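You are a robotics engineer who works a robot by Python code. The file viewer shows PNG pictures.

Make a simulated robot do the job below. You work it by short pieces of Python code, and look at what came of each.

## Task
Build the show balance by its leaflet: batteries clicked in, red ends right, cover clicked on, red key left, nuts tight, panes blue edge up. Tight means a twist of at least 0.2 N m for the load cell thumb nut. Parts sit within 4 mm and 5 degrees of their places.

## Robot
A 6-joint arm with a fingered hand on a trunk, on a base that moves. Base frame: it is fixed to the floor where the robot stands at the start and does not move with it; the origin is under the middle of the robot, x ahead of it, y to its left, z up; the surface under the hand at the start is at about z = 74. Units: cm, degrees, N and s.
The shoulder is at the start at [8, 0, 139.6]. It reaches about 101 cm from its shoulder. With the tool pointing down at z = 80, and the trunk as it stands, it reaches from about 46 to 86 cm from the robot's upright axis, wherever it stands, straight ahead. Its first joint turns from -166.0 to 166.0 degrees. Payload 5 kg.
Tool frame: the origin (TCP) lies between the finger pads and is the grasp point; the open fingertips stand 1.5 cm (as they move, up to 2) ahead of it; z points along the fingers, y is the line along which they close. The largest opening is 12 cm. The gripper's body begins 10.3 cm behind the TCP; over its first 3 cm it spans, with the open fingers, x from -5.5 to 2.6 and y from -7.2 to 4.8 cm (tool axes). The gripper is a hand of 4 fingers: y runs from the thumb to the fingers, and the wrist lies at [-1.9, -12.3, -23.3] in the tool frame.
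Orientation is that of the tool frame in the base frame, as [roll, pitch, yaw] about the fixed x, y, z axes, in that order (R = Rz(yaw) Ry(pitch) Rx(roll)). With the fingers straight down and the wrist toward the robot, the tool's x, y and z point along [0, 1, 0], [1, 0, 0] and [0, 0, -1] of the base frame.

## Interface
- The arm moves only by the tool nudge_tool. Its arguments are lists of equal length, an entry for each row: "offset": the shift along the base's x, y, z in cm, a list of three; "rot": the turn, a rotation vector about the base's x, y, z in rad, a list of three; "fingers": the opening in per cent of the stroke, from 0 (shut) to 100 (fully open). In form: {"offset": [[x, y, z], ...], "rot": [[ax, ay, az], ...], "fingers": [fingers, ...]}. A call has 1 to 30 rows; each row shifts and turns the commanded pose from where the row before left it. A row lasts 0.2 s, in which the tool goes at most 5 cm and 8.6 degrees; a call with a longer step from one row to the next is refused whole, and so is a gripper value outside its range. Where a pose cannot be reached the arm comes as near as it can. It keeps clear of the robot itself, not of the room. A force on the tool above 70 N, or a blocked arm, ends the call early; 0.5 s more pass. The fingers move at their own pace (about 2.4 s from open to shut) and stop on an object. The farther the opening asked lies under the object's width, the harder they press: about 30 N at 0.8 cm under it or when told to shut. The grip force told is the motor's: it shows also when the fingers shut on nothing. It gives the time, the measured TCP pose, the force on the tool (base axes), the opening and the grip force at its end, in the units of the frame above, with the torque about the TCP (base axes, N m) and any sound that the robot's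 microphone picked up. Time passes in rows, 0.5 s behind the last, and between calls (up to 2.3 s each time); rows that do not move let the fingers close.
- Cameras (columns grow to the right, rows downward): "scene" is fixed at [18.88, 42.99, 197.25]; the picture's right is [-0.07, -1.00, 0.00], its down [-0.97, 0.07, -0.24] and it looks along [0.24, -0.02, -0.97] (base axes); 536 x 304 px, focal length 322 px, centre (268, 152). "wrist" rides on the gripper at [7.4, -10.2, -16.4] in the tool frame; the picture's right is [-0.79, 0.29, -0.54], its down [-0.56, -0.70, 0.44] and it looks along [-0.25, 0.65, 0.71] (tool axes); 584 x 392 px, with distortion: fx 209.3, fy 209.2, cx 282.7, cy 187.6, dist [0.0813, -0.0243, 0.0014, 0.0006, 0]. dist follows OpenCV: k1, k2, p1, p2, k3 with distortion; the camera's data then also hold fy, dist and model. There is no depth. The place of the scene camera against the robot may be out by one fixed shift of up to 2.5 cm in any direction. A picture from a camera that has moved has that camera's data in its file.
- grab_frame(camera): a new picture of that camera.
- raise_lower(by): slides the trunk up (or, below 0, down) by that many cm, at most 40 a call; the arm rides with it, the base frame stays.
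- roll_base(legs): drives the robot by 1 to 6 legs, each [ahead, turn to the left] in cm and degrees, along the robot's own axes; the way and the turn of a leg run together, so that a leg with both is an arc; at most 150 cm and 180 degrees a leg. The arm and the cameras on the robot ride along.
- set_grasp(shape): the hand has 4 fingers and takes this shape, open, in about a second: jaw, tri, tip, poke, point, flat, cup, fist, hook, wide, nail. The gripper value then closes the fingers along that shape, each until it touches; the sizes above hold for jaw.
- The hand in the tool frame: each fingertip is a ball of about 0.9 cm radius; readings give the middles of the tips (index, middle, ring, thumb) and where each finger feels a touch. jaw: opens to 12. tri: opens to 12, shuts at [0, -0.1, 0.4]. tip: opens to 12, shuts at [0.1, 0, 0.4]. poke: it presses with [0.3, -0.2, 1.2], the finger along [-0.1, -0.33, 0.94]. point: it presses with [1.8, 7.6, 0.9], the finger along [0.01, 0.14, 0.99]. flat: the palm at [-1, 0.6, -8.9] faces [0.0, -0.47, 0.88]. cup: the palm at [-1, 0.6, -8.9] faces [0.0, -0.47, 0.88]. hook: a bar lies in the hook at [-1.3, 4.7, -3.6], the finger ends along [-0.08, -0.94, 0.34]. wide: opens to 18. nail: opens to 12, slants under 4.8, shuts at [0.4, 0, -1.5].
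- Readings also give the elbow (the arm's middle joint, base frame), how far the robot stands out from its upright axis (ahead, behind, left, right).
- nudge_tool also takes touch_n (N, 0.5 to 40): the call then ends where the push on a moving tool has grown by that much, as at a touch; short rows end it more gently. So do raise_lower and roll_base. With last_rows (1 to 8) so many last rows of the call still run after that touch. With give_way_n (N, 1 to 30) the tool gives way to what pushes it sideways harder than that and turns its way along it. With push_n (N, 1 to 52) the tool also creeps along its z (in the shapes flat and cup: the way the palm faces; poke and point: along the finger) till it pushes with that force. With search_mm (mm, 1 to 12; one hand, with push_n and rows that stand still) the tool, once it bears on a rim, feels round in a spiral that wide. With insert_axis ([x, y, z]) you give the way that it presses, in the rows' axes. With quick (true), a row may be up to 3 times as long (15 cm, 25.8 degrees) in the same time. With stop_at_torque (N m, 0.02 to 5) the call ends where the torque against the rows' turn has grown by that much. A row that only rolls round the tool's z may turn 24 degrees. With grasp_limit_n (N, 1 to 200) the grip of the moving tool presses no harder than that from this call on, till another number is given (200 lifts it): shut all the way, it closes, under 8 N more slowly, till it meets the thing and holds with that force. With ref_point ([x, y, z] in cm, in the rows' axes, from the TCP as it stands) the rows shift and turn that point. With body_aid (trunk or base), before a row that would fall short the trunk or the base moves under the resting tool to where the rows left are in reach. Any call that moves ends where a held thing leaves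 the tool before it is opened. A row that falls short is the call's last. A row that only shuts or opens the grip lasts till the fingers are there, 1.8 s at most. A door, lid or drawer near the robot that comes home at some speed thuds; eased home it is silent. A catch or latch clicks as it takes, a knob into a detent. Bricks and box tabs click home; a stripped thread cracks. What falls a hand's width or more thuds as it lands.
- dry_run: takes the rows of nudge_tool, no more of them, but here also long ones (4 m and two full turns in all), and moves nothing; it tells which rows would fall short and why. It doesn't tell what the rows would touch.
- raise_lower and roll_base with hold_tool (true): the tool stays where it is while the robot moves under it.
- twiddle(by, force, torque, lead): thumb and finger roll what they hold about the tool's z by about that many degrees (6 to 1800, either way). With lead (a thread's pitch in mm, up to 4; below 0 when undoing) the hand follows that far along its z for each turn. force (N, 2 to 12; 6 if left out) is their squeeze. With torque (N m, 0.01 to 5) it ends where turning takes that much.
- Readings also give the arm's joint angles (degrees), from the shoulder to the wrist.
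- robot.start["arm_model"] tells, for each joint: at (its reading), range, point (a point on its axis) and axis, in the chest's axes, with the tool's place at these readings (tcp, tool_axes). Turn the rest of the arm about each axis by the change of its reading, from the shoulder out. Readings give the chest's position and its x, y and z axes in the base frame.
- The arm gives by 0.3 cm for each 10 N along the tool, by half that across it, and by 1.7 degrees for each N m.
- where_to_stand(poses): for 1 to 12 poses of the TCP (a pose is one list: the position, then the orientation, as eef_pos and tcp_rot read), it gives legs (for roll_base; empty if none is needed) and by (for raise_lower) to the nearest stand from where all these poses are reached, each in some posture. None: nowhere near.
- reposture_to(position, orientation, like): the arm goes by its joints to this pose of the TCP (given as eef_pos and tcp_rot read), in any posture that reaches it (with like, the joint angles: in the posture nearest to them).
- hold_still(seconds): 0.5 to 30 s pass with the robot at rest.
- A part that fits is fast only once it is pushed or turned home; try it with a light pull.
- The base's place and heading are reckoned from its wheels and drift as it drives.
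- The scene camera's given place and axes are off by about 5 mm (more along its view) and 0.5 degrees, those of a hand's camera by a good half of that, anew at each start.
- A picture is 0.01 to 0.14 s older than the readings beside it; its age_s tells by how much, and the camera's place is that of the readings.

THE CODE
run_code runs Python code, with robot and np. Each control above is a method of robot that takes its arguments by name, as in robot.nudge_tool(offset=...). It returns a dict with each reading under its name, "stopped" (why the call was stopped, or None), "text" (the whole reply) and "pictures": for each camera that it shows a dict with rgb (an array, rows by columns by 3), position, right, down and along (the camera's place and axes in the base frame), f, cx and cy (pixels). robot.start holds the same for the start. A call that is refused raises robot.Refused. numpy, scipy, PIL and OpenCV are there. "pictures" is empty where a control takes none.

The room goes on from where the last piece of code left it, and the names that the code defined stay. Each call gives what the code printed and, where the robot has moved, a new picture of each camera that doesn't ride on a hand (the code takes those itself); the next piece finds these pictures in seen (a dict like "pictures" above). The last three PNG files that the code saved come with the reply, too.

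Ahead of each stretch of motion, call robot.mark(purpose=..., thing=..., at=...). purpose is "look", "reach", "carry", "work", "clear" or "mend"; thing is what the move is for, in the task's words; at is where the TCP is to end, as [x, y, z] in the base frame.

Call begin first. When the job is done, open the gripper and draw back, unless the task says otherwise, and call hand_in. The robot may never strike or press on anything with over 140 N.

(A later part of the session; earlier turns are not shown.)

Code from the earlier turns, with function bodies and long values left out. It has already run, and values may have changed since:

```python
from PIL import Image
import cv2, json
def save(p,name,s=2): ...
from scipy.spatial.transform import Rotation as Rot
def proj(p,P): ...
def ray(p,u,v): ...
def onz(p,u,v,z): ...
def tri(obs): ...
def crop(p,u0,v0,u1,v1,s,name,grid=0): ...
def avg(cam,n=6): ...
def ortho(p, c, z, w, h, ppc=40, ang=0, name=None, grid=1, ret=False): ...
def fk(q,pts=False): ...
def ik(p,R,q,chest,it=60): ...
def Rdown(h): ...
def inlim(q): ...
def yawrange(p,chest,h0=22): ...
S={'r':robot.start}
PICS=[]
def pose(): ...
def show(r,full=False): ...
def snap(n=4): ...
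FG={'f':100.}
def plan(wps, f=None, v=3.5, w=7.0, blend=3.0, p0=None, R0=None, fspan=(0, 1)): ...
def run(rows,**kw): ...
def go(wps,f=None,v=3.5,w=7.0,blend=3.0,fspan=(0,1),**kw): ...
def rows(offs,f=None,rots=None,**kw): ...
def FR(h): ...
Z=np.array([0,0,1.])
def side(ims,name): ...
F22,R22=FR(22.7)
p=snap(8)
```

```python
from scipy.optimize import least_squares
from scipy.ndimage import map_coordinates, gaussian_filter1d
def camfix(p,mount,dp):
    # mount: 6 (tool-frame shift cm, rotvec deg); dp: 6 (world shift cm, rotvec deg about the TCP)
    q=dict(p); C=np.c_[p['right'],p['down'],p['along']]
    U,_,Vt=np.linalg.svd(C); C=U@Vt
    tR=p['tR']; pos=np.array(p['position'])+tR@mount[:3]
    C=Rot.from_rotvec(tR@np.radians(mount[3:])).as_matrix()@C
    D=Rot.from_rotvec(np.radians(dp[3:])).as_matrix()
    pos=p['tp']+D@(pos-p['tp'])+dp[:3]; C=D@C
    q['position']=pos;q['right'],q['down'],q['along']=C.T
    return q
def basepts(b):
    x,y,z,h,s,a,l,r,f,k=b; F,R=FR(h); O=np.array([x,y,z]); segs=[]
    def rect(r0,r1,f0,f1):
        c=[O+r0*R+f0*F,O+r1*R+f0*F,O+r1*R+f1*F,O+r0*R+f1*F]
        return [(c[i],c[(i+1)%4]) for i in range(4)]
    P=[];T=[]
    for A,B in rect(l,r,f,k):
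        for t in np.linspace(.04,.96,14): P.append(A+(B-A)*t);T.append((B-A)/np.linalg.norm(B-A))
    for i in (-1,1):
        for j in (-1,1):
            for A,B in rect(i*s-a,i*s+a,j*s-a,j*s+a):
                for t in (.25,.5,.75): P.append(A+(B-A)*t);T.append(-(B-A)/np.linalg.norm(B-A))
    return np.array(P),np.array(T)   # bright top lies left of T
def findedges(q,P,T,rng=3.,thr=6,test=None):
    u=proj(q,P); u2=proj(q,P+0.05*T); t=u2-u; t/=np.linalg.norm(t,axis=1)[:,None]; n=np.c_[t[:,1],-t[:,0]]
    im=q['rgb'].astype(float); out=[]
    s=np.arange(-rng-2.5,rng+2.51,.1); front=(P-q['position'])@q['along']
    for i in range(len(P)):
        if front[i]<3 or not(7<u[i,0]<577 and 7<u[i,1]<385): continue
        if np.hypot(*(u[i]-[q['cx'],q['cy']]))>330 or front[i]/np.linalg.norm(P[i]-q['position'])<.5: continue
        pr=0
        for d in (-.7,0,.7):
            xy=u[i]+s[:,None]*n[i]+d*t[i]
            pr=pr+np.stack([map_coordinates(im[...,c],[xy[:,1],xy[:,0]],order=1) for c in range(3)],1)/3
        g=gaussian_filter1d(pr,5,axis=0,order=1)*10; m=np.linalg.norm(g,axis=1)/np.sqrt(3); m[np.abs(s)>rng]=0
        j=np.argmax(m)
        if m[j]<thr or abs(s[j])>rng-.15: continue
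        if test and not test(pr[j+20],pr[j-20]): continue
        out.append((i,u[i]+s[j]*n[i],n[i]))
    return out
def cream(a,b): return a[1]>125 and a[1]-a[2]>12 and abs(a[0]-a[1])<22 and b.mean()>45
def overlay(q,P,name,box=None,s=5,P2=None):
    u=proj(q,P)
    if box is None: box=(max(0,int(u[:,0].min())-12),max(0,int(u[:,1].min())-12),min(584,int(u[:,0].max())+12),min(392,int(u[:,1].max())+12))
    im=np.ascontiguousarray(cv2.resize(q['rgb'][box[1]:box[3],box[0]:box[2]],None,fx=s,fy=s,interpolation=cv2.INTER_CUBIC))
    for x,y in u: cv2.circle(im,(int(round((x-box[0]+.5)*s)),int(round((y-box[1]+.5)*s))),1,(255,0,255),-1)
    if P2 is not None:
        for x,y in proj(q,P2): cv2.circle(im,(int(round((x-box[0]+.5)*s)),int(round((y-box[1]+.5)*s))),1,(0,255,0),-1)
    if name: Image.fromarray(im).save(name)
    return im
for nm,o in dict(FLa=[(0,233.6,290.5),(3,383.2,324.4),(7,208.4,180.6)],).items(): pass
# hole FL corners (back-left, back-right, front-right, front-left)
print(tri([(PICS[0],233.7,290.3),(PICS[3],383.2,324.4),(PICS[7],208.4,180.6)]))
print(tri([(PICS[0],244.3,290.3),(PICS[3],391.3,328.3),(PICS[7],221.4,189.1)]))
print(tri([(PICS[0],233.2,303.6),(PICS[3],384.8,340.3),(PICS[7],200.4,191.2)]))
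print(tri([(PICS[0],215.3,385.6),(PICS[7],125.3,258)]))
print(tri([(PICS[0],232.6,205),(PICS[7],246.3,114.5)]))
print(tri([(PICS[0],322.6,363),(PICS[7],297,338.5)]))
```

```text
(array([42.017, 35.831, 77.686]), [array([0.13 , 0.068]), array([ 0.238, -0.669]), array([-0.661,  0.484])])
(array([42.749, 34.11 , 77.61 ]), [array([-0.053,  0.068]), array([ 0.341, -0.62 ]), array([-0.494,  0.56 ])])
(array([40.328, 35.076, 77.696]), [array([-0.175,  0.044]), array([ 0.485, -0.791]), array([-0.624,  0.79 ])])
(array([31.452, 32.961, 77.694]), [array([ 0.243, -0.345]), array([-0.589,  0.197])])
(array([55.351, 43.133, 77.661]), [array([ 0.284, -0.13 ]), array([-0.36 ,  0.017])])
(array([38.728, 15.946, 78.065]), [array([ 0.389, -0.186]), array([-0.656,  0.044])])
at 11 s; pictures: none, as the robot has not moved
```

```python
hc=np.array([41.53,34.62]); O=hc+7*R22[:2]+7*F22[:2]
BP=np.array([O[0],O[1],77.68,22.7,7.0,0.93,-9.6,9.6,-16.9,9.1]); MOUNT=np.zeros(6); DP={}
def cam(k): return camfix(PICS[k],MOUNT,DP.get(k,np.zeros(6)))
USE=[0,3,7]; EOBS={}; POBS=[]; TIPOBS=[]; PTS={}
def detect(k,rng=3.):
    P,T=basepts(BP); EOBS[k]=findedges(cam(k),P,T,rng,test=cream); return len(EOBS[k])
def ba(fixbase=False,verbose=True):
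    global BP,MOUNT
    ks=sorted(set(list(EOBS)+[o[0] for o in POBS])); names=sorted(PTS)
    def unpack(x): return x[:10],x[10:16],{k:x[16+6*i:22+6*i] for i,k in enumerate(ks)},{n:x[16+6*len(ks)+3*i:19+6*len(ks)+3*i] for i,n in enumerate(names)}
    E={k:(np.array([o[0] for o in EOBS[k]]),np.array([o[1] for o in EOBS[k]]),np.array([o[2] for o in EOBS[k]])) for k in EOBS if len(EOBS[k])}
    def res(x,parts=False):
        b,m,dp,pt=unpack(x); P,T=basepts(b); r=[];cs={k:camfix(PICS[k],m,dp[k]) for k in ks}
        for k,(ii,uv,n) in E.items():
            e=((proj(cs[k],P[ii])-uv)*n).sum(1)/.35; r.append(np.sign(e)*np.sqrt(2*np.log1p(e*e/2)))
        for k,nm,u,v in POBS: r.append((proj(cs[k],pt[nm])-[u,v])/.4)
        for k,X,u,v in TIPOBS:
            q=camfix(dict(PICS[k],position=PICS[k]['tp']+PICS[k]['tR']@CAMT),m,np.zeros(6)); r.append((proj(q,q['tp']+q['tR']@X)-[u,v])/1.0)
        r.append(m/np.r_[[.25]*3,[.3]*3])
        for k in ks: r.append(dp[k]/np.r_[[.08]*3,[.08]*3])
        return r if parts else np.concatenate(r)
    x0=np.r_[BP,MOUNT,np.concatenate([DP.get(k,np.zeros(6)) for k in ks]),np.concatenate([PTS[n] for n in names]) if names else []]
    s=least_squares(res,x0); BP,MOUNT,dp,pt=unpack(s.x); DP.update(dp); PTS.update(pt)
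    if verbose:
        sd=np.sqrt(np.diag(np.linalg.pinv(s.jac.T@s.jac)))
        print('BP',BP,'\n sd',sd[:10],'\nMOUNT',MOUNT,'\n sd',sd[10:16],'rms',np.sqrt(np.mean(s.fun**2)))
        for k in ks: print(k,DP[k],len(EOBS.get(k,[])))
CAMT=np.array([7.32,-10.21,-16.37])
for rng in (4,2.5,1.5):
    print([detect(k,rng) for k in USE]); ba(verbose=rng==1.5)
P,T=basepts(BP)
side([overlay(cam(0),P,None,s=4),overlay(cam(7),P,None,s=4)],'a.png')
for q in PICS: print(q['tR'].T@(q['position']-q['tp']))
```

```text
[72, 37, 65]
[74, 37, 67]
[74, 36, 67]
BP [ 50.685  30.979  77.692  23.174   6.978   0.924  -9.477   9.426 -16.91
   9.009] 
 sd [0.203 0.203 0.271 0.181 0.027 0.008 0.037 0.049 0.059 0.042] 
MOUNT [ 0.067 -0.047 -0.     0.017 -0.118 -0.219] 
 sd [0.2   0.201 0.25  0.117 0.095 0.173] rms 0.3345383698014986
0 [ 0.009  0.014 -0.036 -0.004 -0.004 -0.018] 74
3 [ 0.022  0.01   0.005 -0.017  0.002  0.053] 36
7 [-0.031 -0.024  0.031  0.01   0.001 -0.02 ] 67
[  7.318 -10.2   -16.287]
[  7.318 -10.21  -16.277]
[  7.364 -10.201 -16.438]
[  7.364 -10.201 -16.438]
[  7.206 -10.28  -16.43 ]
[  7.273 -10.155 -16.381]
[  7.178 -10.088 -16.368]
[  7.397 -10.053 -16.359]
[  7.397 -10.053 -16.359]
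at 11 s; pictures: a.png
```

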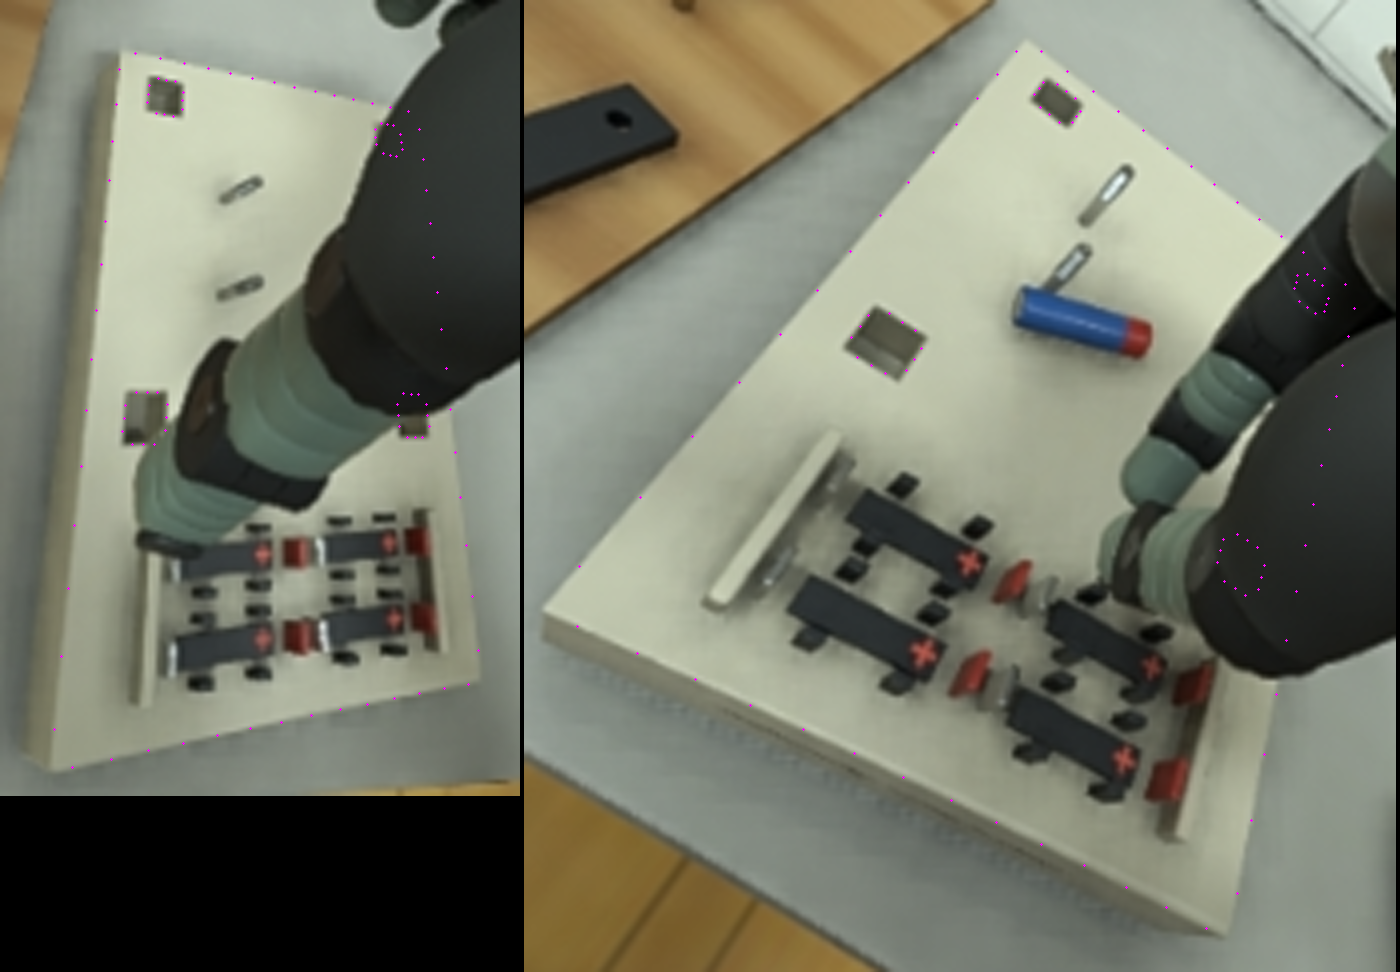

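```python
def Bw(r,f,z=0): F,R=FR(BP[3]); return BP[:3]+r*R+f*F+z*Z
def Bl(X): F,R=FR(BP[3]); d=np.array(X)-BP[:3]; return np.array([d@R,d@F,d[2]])
def borth(k,r,f,z,w,h,ppc,name=None,grid=1):
    q=cam(k) if isinstance(k,int) else k
    X=Bw(r,f,z); return ortho(q,X,X[2],w,h,ppc,BP[3],name,grid)
DP[8]=DP[7]
Image.fromarray(np.vstack([borth(k,0,-13,0.0,18,7,95,grid=.5) for k in (0,7)])).save('a.png')
side([borth(k,-2,0,0.725,10,12,80,grid=1) for k in (0,7)],'b.png')
crop(PICS[8],235,135,290,200,18,'c.png',5)
```

```text
at 11 s; pictures: a.png, b.png, c.png
```

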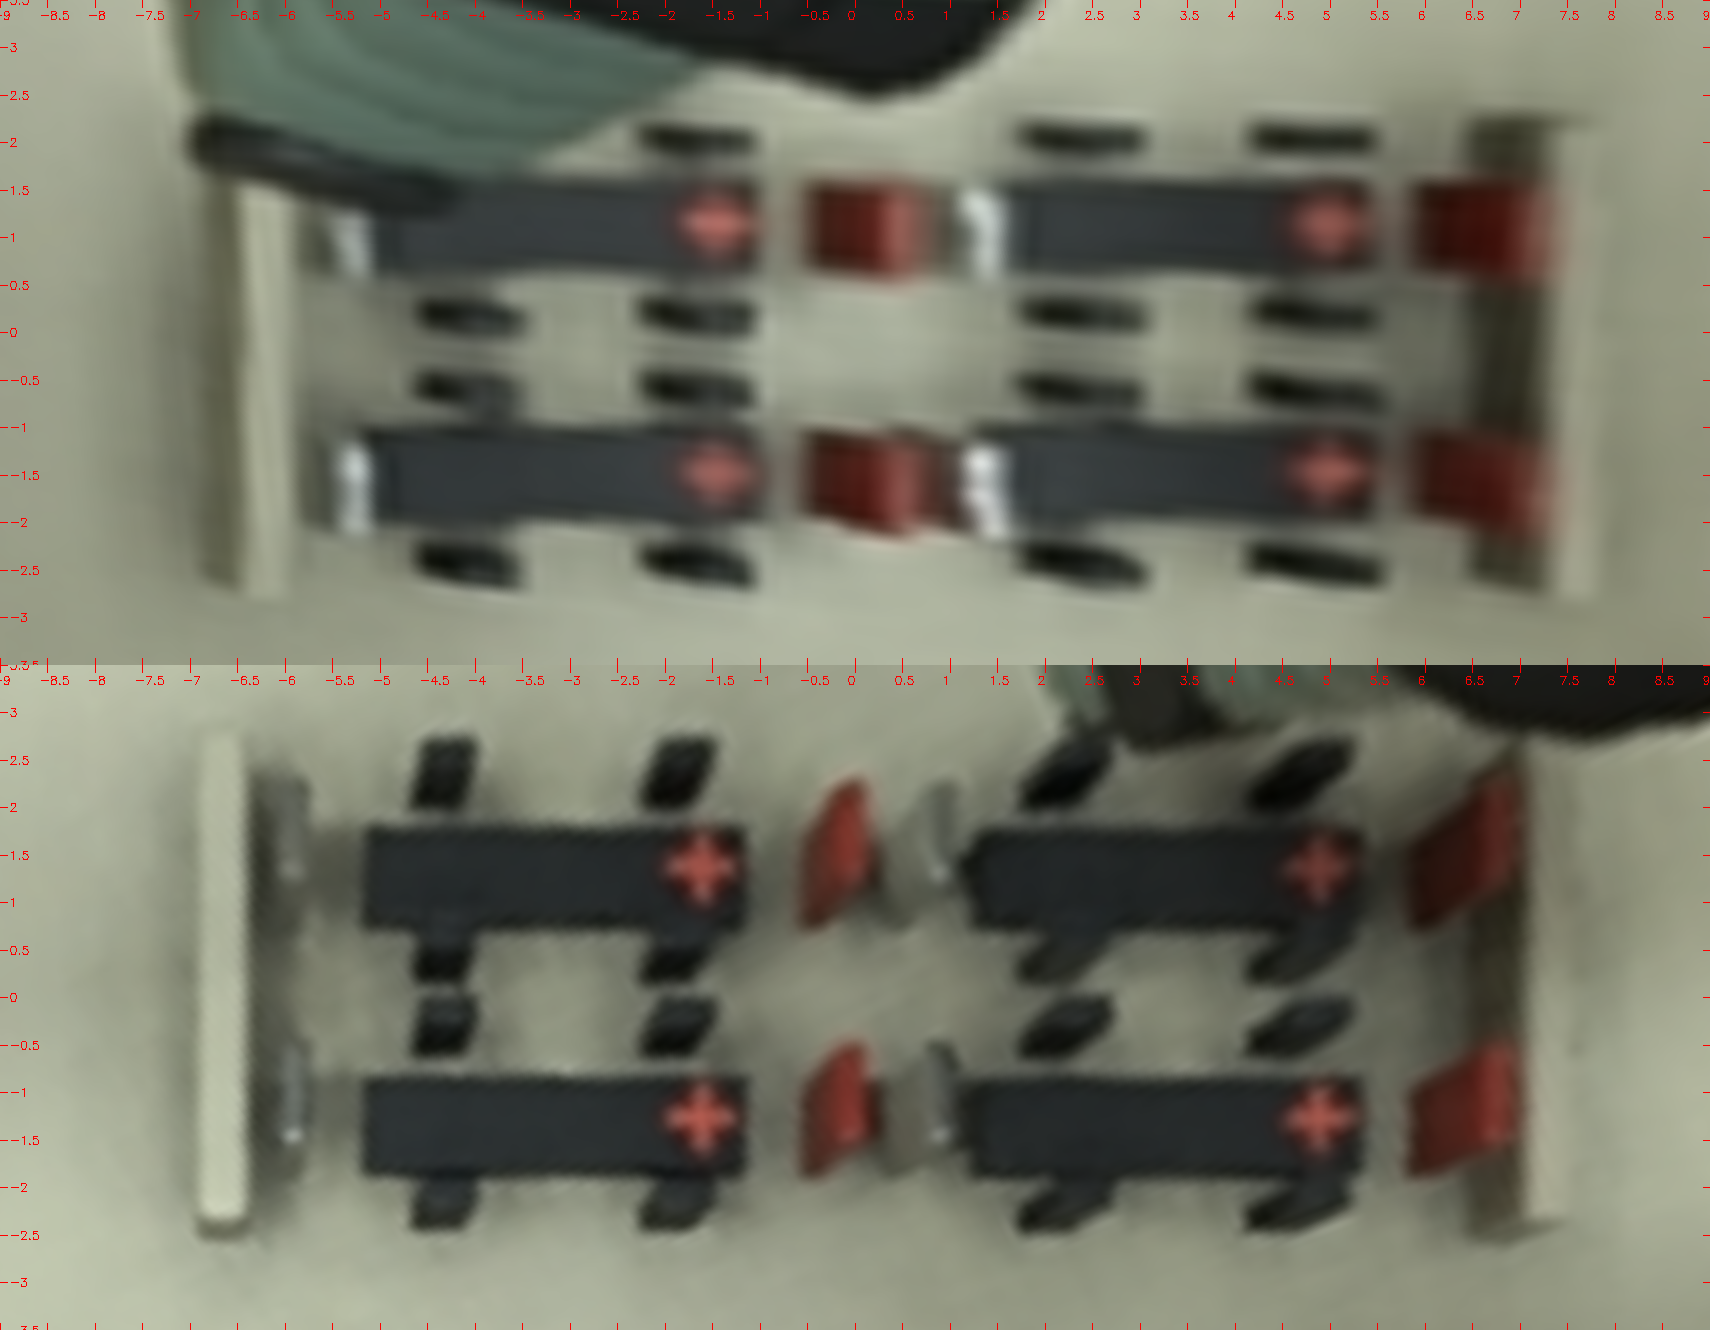

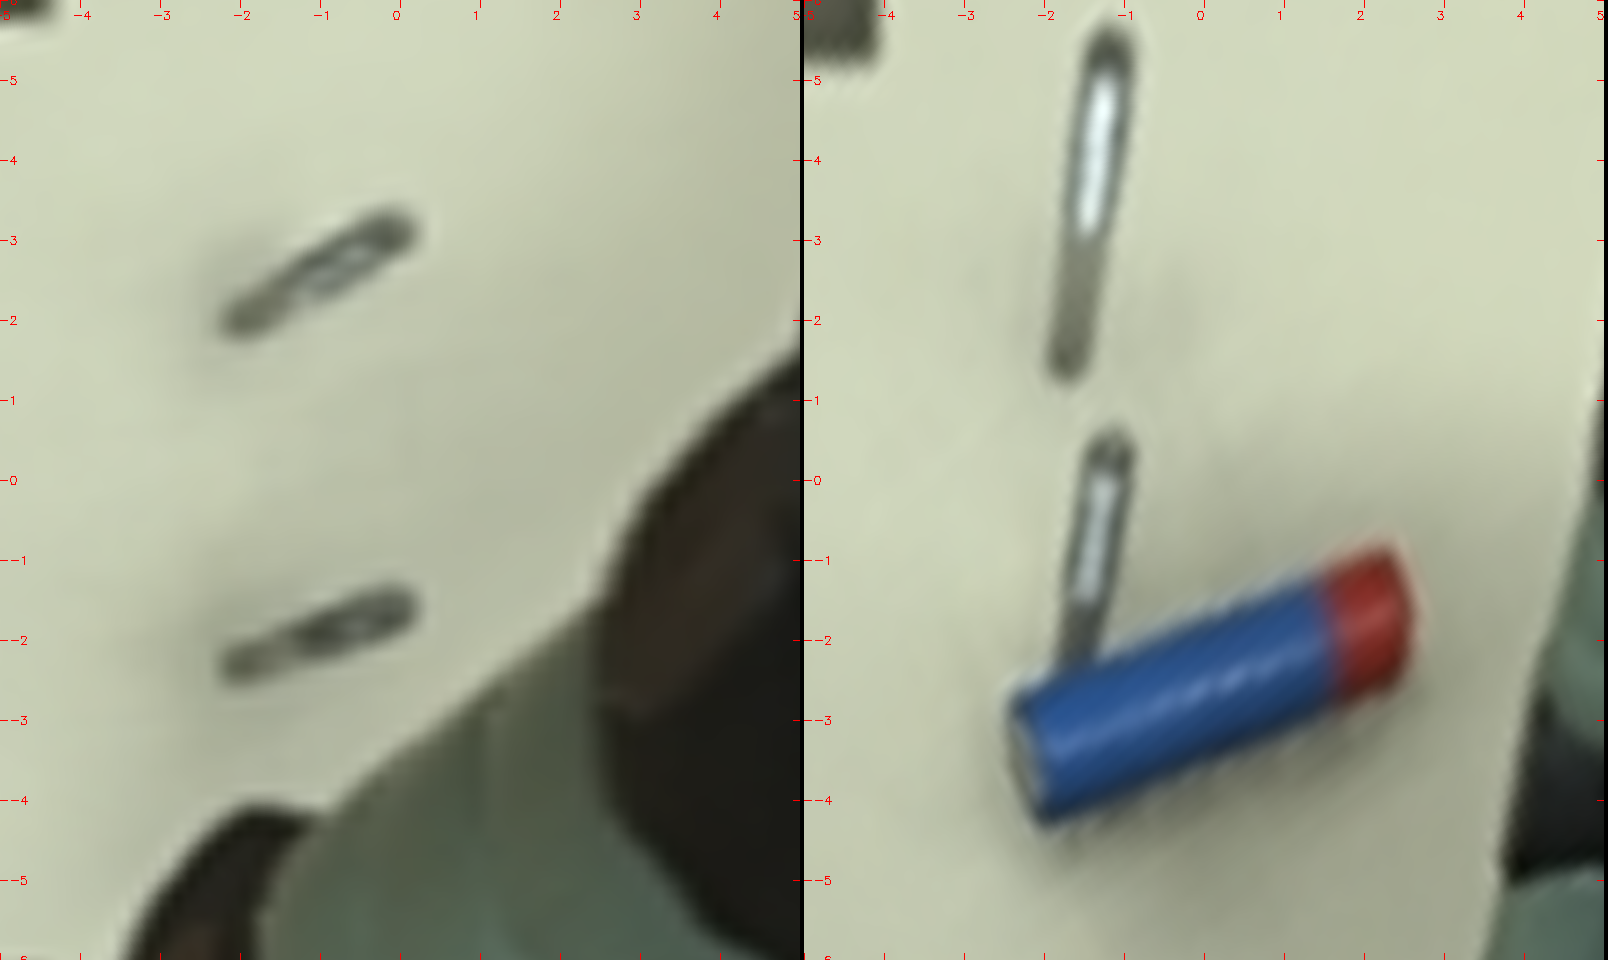

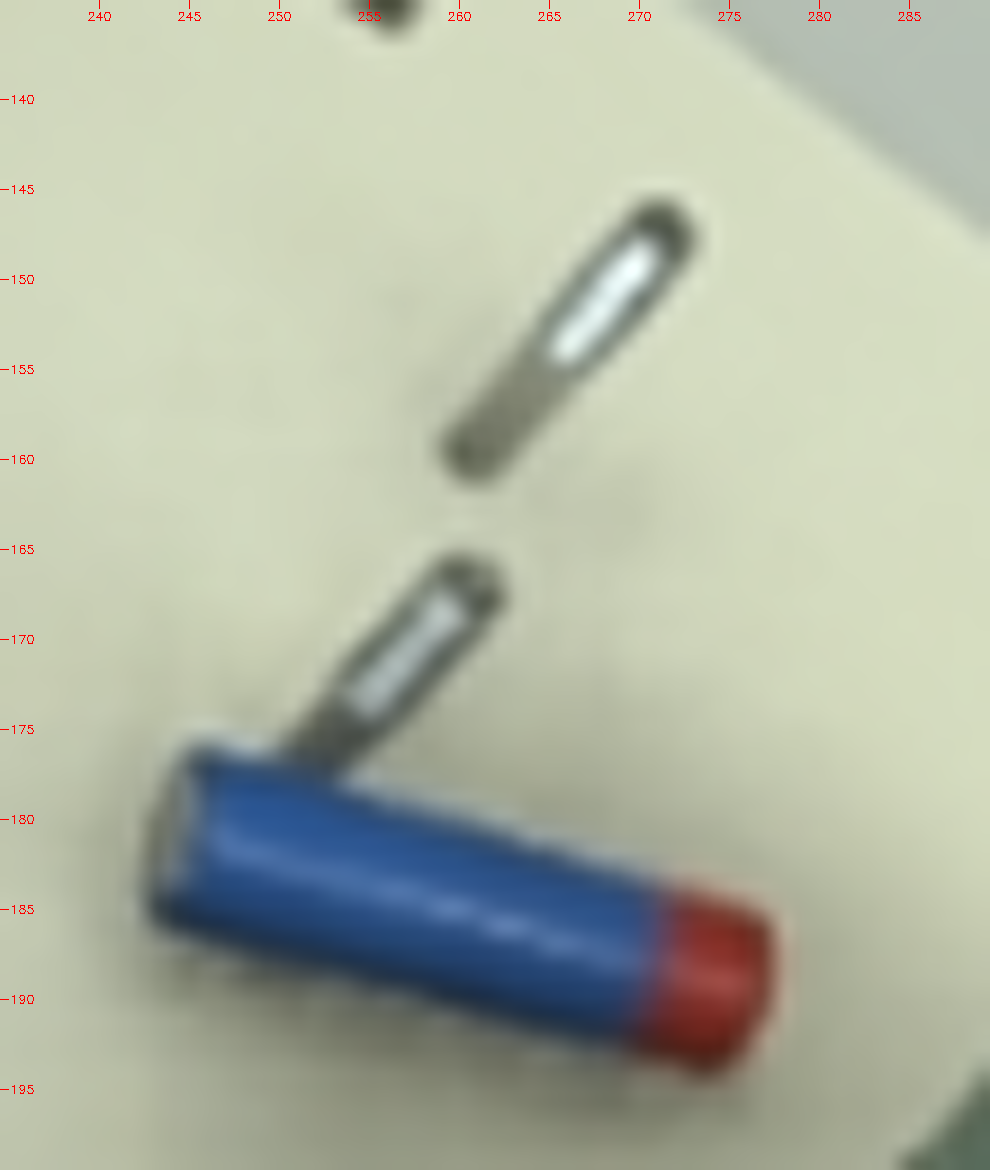

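```python
X=Bw(-1.8,-2.55,0)
robot.mark(purpose='mend',thing='battery',at=[X[0],X[1],78.0])
show(robot.set_grasp(shape='nail')); FG['f']=100
r=go([((X[0],X[1],84.0),Rdown(43.5))],f=21,v=1.2,w=3.0)
if r['grip_width']>2.8: rows([[0,0,0]])
p=snap(6); crop(p,180,140,360,300,9,'a.png',5)
```

```text
t12.3 pos [40.88, 25.91, 84.45] h 22.6 z [-0.003, 0.008, -1.0] F [-0.4, -0.1, 0.7] M [-0.02, 0.0, -0.05] w 11.17 gf 0.0 stop: None
    fingertips: [[0.0, 6.27, 0.49], [-1.16, -0.36, -5.51], [-3.3, -0.77, -6.52], [0.08, -6.5, 0.35]]
t14.9 pos [47.56, 31.66, 84.05] h 43.0 z [-0.005, -0.005, -1.0] F [-0.4, -0.5, 0.2] M [-0.01, -0.01, 0.0] w 2.62 gf 0.1 stop: None
    fingertips: [[0.39, 2.16, -1.5], [-1.27, -0.47, -5.56], [-3.27, -0.8, -6.55], [0.27, -2.19, -1.72]]
    joints allow a turn about the tool's z of: [100.0, -100.0]
pic 9
at 15 s; pictures: scene, a.png
```

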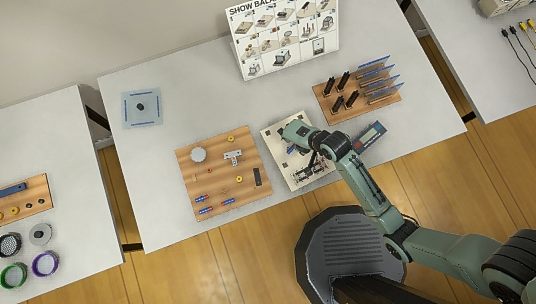

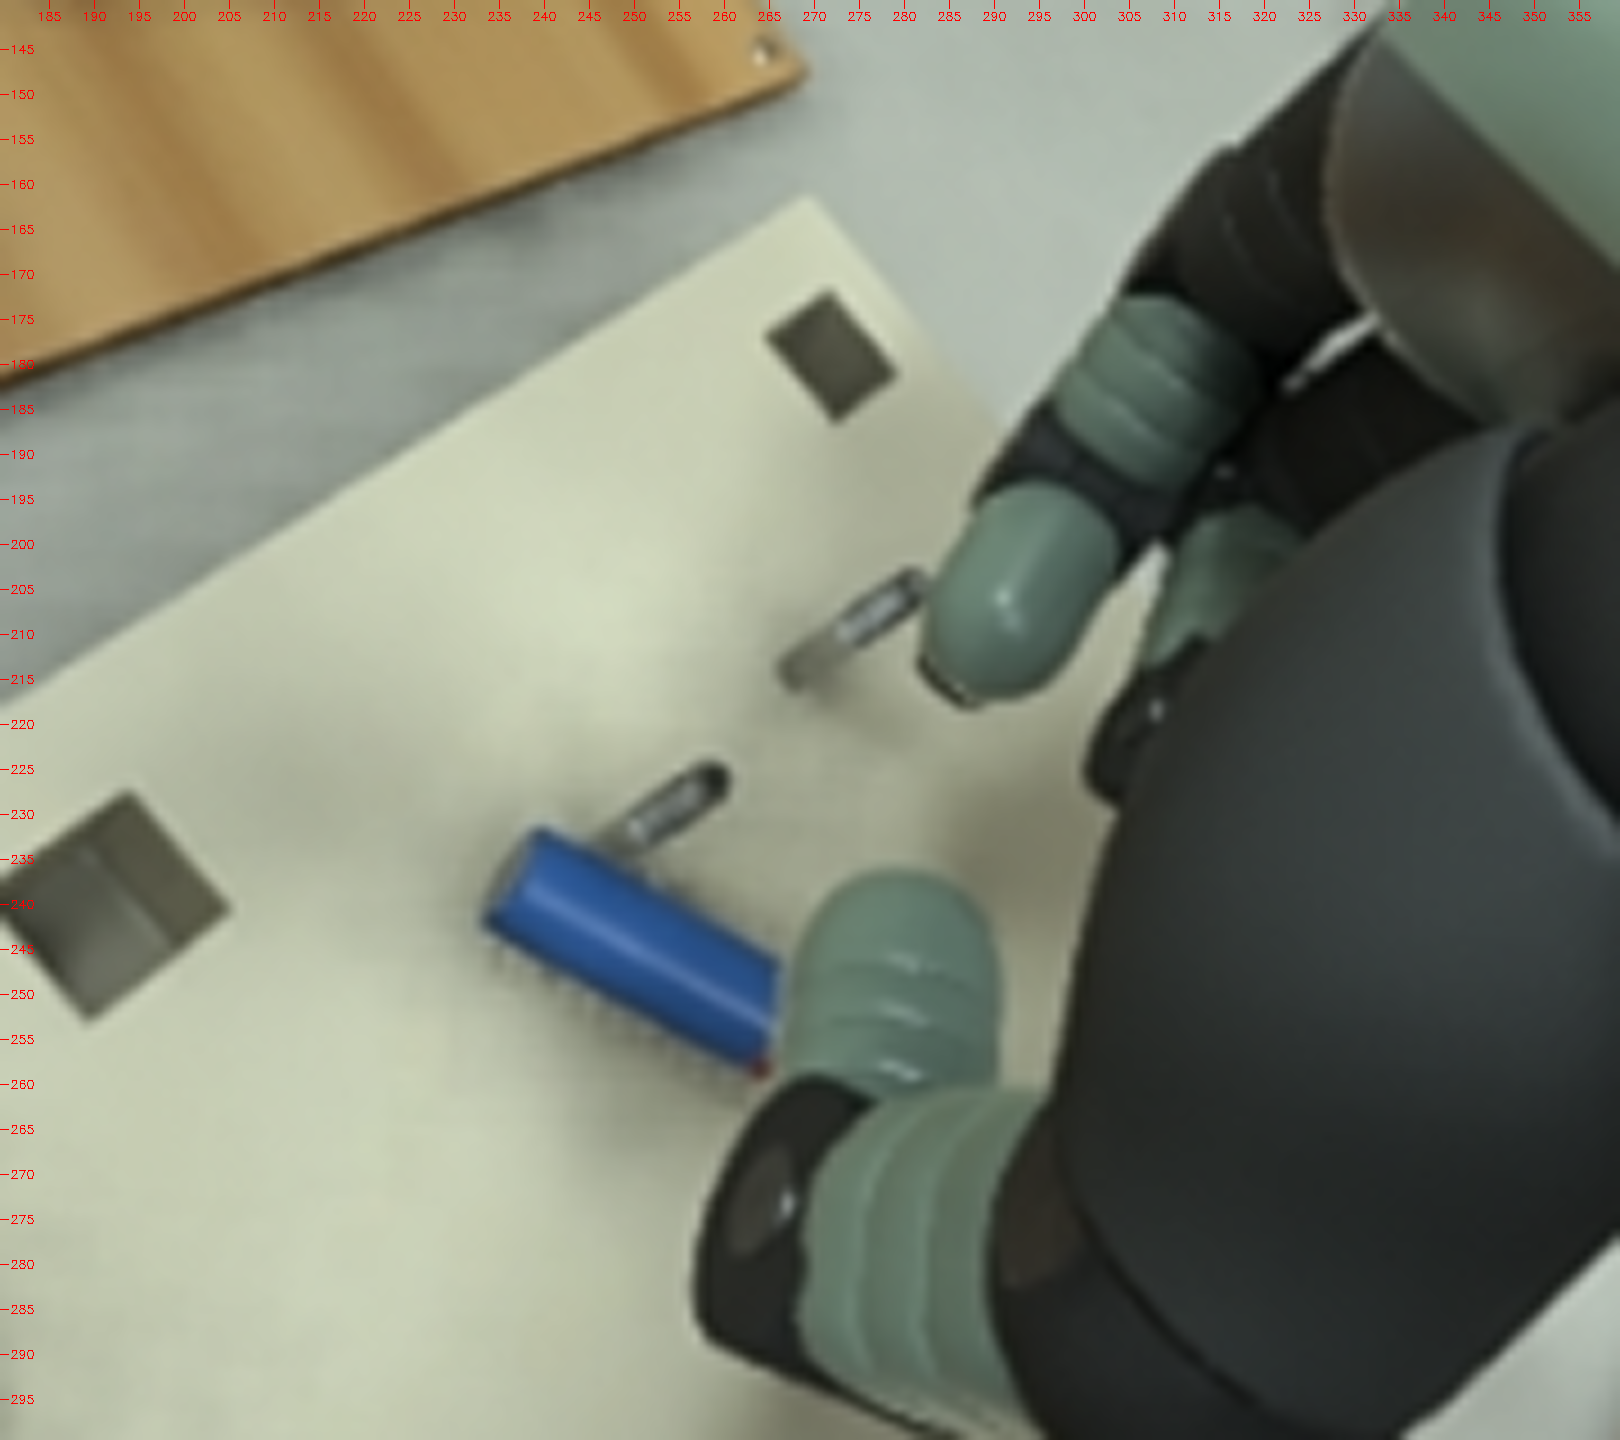

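```python
def loc(k,verbose=False):
    # place picture k by the base's edges alone (base and mount fixed)
    P,T=basepts(BP); DP[k]=np.zeros(6)
    for rng in (3.5,2,1.5):
        detect(k,rng); E=EOBS[k]
        if len(E)<8: print('few edges',len(E)); return cam(k)
        ii=np.array([o[0] for o in E]);uv=np.array([o[1] for o in E]);n=np.array([o[2] for o in E])
        def res(d):
            e=((proj(camfix(PICS[k],MOUNT,d),P[ii])-uv)*n).sum(1)/.35
            return np.r_[np.sign(e)*np.sqrt(2*np.log1p(e*e/2)),d/.08]
        s=least_squares(res,DP[k]); DP[k]=s.x
    print('loc',k,DP[k],len(E),'rms %.2f'%np.sqrt(np.mean(s.fun**2))); return cam(k)
def tcp_of(k):
    q=cam(k); return q['position']-q['tR']@(CAMT+MOUNT[:3])
q=loc(9); ba(); print(tcp_of(9),q['tp'])
X=Bw(-1.85,-2.57,.725)
side([ortho(cam(k),X,X[2],8,6,105,43.5,grid=.5) for k in (7,9)],'a.png')
for t in (q['tips'][0],q['tips'][3]): print(proj(q,tcp_of(9)+q['tR']@np.array(t)))
```

```text
loc 9 [-0.102  0.095 -0.033 -0.037  0.059  0.001] 62 rms 0.48
BP [ 50.798  31.044  77.676  23.171   6.981   0.933  -9.481   9.443 -16.915
   9.015] 
 sd [0.141 0.144 0.266 0.171 0.025 0.006 0.034 0.039 0.058 0.039] 
MOUNT [ 0.142  0.092 -0.003  0.082 -0.135 -0.215] 
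 sd [0.153 0.156 0.25  0.089 0.089 0.165] rms 0.3483149584460492
0 [ 0.017  0.025 -0.027 -0.003 -0.018 -0.022] 74
3 [ 0.027  0.004  0.011 -0.01  -0.002  0.051] 36
7 [-0.01  -0.065  0.046  0.014 -0.019 -0.02 ] 67
9 [-0.034  0.035 -0.03  -0.038  0.031  0.002] 62
[47.761 31.807 84.027] [47.56 31.66 84.05]
[294.154 206.559]
[283.448 246.042]
at 15 s; pictures: a.png
```

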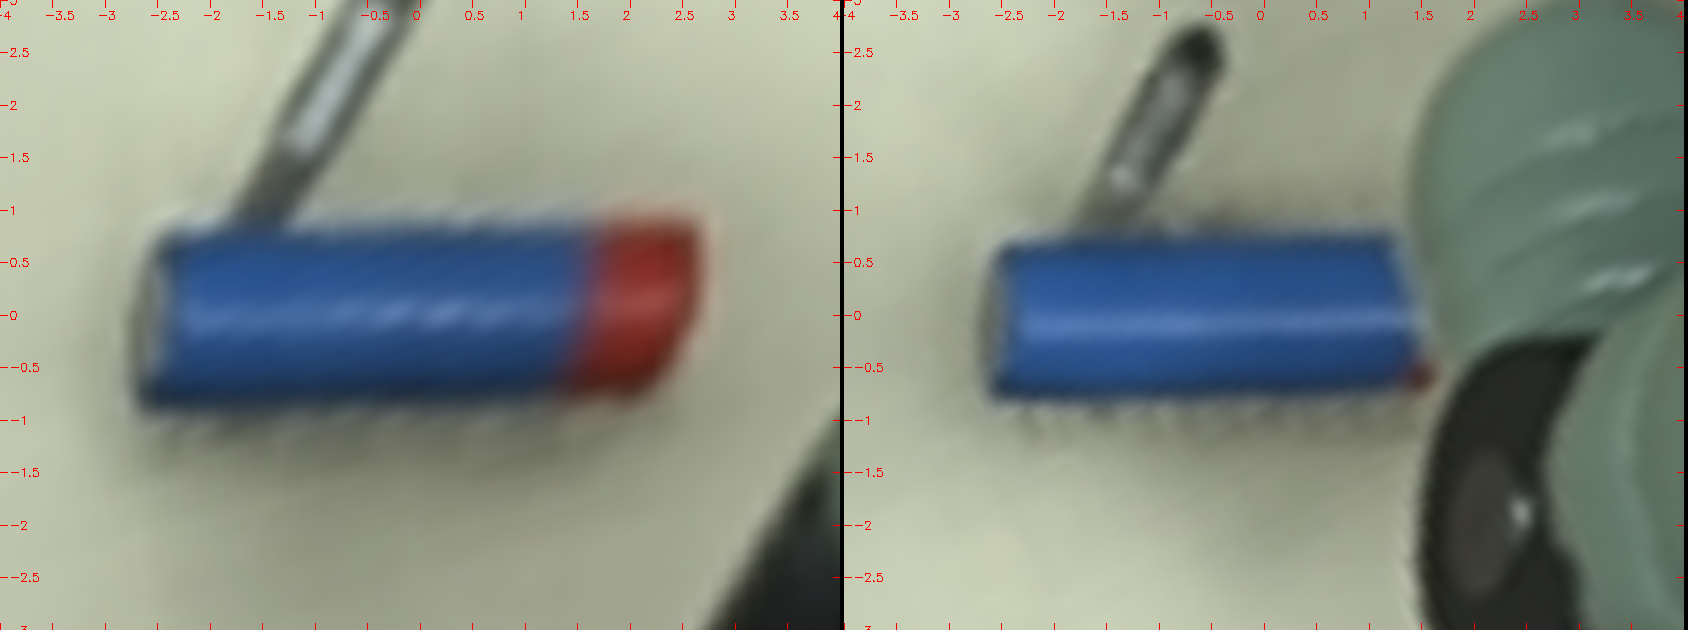

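```python
CAMT=np.array([7.36,-10.19,-16.38])
def fuse(p):
    if 'tp0' not in p:
        p['tp0']=p['tp'].copy(); p['pos0']=np.array(p['position']).copy()
    p['tp']=0.5*(p['tp0']+p['pos0']-p['tR']@CAMT); p['position']=p['tp']+p['tR']@CAMT; return p
for p in PICS: fuse(p)
def snap(n=5):
    p=avg('wrist',n); p['tp'],p['tR']=pose(); p['tips']=S['r']['fingertips']; fuse(p); PICS.append(p); print('pic',len(PICS)-1); return p
TIPOBS=[(3,np.array(PICS[3]['tips'][0]),283.6,213.2),(4,np.array(PICS[4]['tips'][0]),282.7,216.0),(7,np.array(PICS[7]['tips'][0]),278.2,223.9),(9,np.array(PICS[9]['tips'][0]),290.8,208.5),(9,np.array(PICS[9]['tips'][3]),279.3,247.5)]
ba()
for k,X,u,v in TIPOBS:
    q=camfix(PICS[k],MOUNT,np.zeros(6)); print(k,proj(q,q['tp']+q['tR']@X)-[u,v])
print(tcp_of(9),PICS[9]['tp0'],PICS[9]['tp'])
```

```text
BP [ 50.835  30.846  77.894  23.14    6.99    0.934  -9.493   9.457 -16.938
   9.03 ] 
 sd [0.119 0.07  0.152 0.167 0.023 0.006 0.032 0.038 0.055 0.038] 
MOUNT [-0.031  0.088 -0.23   0.07  -0.162 -0.181] 
 sd [0.089 0.104 0.15  0.087 0.089 0.162] rms 0.35630390177673177
0 [ 0.03   0.027 -0.041  0.005 -0.022 -0.018] 74
3 [ 0.013  0.004  0.01  -0.017 -0.002  0.044] 36
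7 [-0.017 -0.039  0.051  0.018 -0.016 -0.018] 67
9 [-0.026  0.008 -0.02  -0.04   0.032  0.003] 62
3 [-0.509 -0.502]
4 [0.736 0.257]
7 [-0.406  0.927]
9 [ 0.167 -0.69 ]
9 [ 0.46  -0.026]
[47.663 31.709 84.032] [47.56 31.66 84.05] [47.679 31.689 84.045]
at 15 s; pictures: none, as the robot has not moved
```

```python
def here():  # best guess of the TCP now
    p=PICS[-1]
    if np.allclose(p['tp0'],S['r']['eef_pos']): return p['tp']+DP.get(len(PICS)-1,np.zeros(6))[:3],p['tR']
    return pose()
def go(wps,f=None,v=3.5,w=7.0,blend=3.0,fspan=(0,1),**kw):
    p0,R0=here(); return run(plan(wps,f,v,w,blend,p0,R0,fspan=fspan),**kw)
Rt=Rdown(44.3); X=Bw(-1.85,-2.6,0)-0.33*Rt[:,0]
go([(X+[0,0,3],Rt),(X+[0,0,0.4],None)],v=2)
rows([[0,0,0]]*5,push_n=3)
p=snap(); crop(p,220,170,340,280,12,'a.png',5)
```

```text
t16.4 pos [47.58, 31.27, 78.92] h 44.6 z [0.02, 0.022, -1.0] F [-8.4, -6.0, 13.3] M [0.57, -0.64, 0.14] w 2.39 gf 0.1 stop: None
    fingertips: [[0.36, 1.74, -1.65], [-1.22, -0.32, -5.53], [-3.31, -0.78, -6.5], [0.33, -2.25, -1.69]]
    touch: [[0.24, 4.97, -2.38], -, -, -]
    joints allow a turn about the tool's z of: [130.0, -160.0]
t17.5 pos [47.37, 31.17, 78.93] h 44.7 z [0.01, 0.012, -1.0] F [-11.2, -7.5, 3.7] M [0.3, -0.38, 0.1] w 2.5 gf 0.0 stop: None
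    mean force: [-9.68, -6.48, 5.77]
    fingertips: [[0.32, 2.09, -1.5], [-1.22, -0.32, -5.53], [-3.31, -0.78, -6.5], [0.33, -2.25, -1.69]]
    touch: [[-0.02, 5.3, -2.44], -, -, -]
    joints allow a turn about the tool's z of: [120.0, -150.0]
pic 10
at 18 s; pictures: scene, a.png
```

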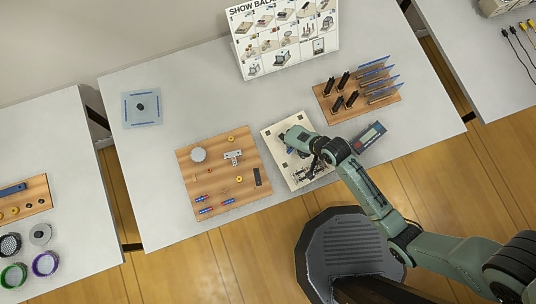

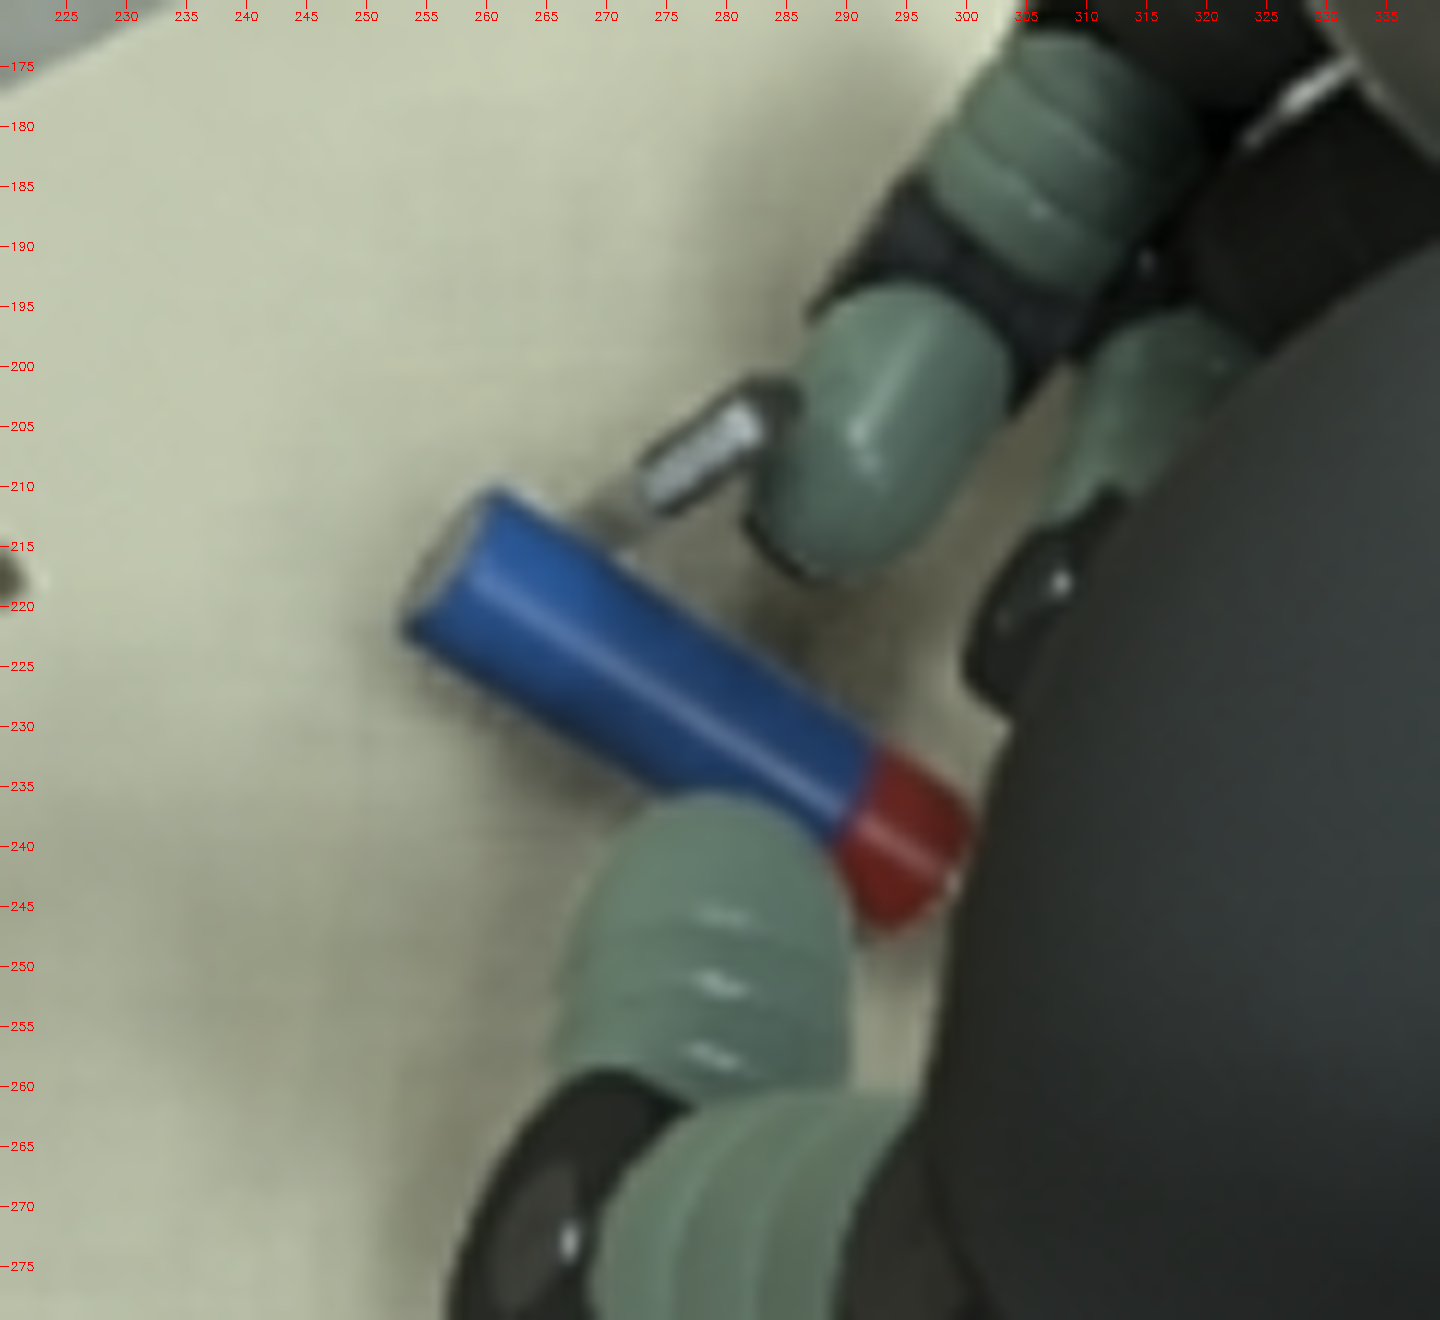

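```python
xt=Rt[:,0]
rows([[0,0,.5],np.array([0,0,.3])-.4*xt,-.5*xt,-.35*xt],rots=[[0,0,0],[0,0,-.035],[0,0,-.04],[0,0,-.035]])
p=snap(); crop(p,220,170,340,280,12,'a.png',5); q=loc(len(PICS)-1)
tp,tR=here()
for s in (2.2,-2.2): print(tR.T@(Bw(-3.7,s,3.5)-tp))
print(tR.T@(Bw(-1.85,-2.6,.725)-tp))
overlay(q,basepts(BP)[0],'b.png',s=4)
```

```text
t18.8 pos [48.85, 30.37, 79.82] h 38.3 z [0.003, 0.002, -1.0] F [0.3, 0.0, 0.5] M [0.03, 0.01, -0.04] w 2.9 gf 0.0 stop: None
    fingertips: [[0.42, 2.27, -1.52], [-1.22, -0.32, -5.53], [-3.31, -0.78, -6.5], [0.33, -2.25, -1.69]]
    joints allow a turn about the tool's z of: [110.0, -140.0]
pic 11
loc 11 [-0.051  0.079  0.014 -0.044  0.004 -0.006] 60 rms 0.39
[ 2.105  5.03  -1.564]
[ 3.256  0.783 -1.579]
[ 1.575 -0.097  1.193]
at 19 s; pictures: scene, a.png, b.png
```

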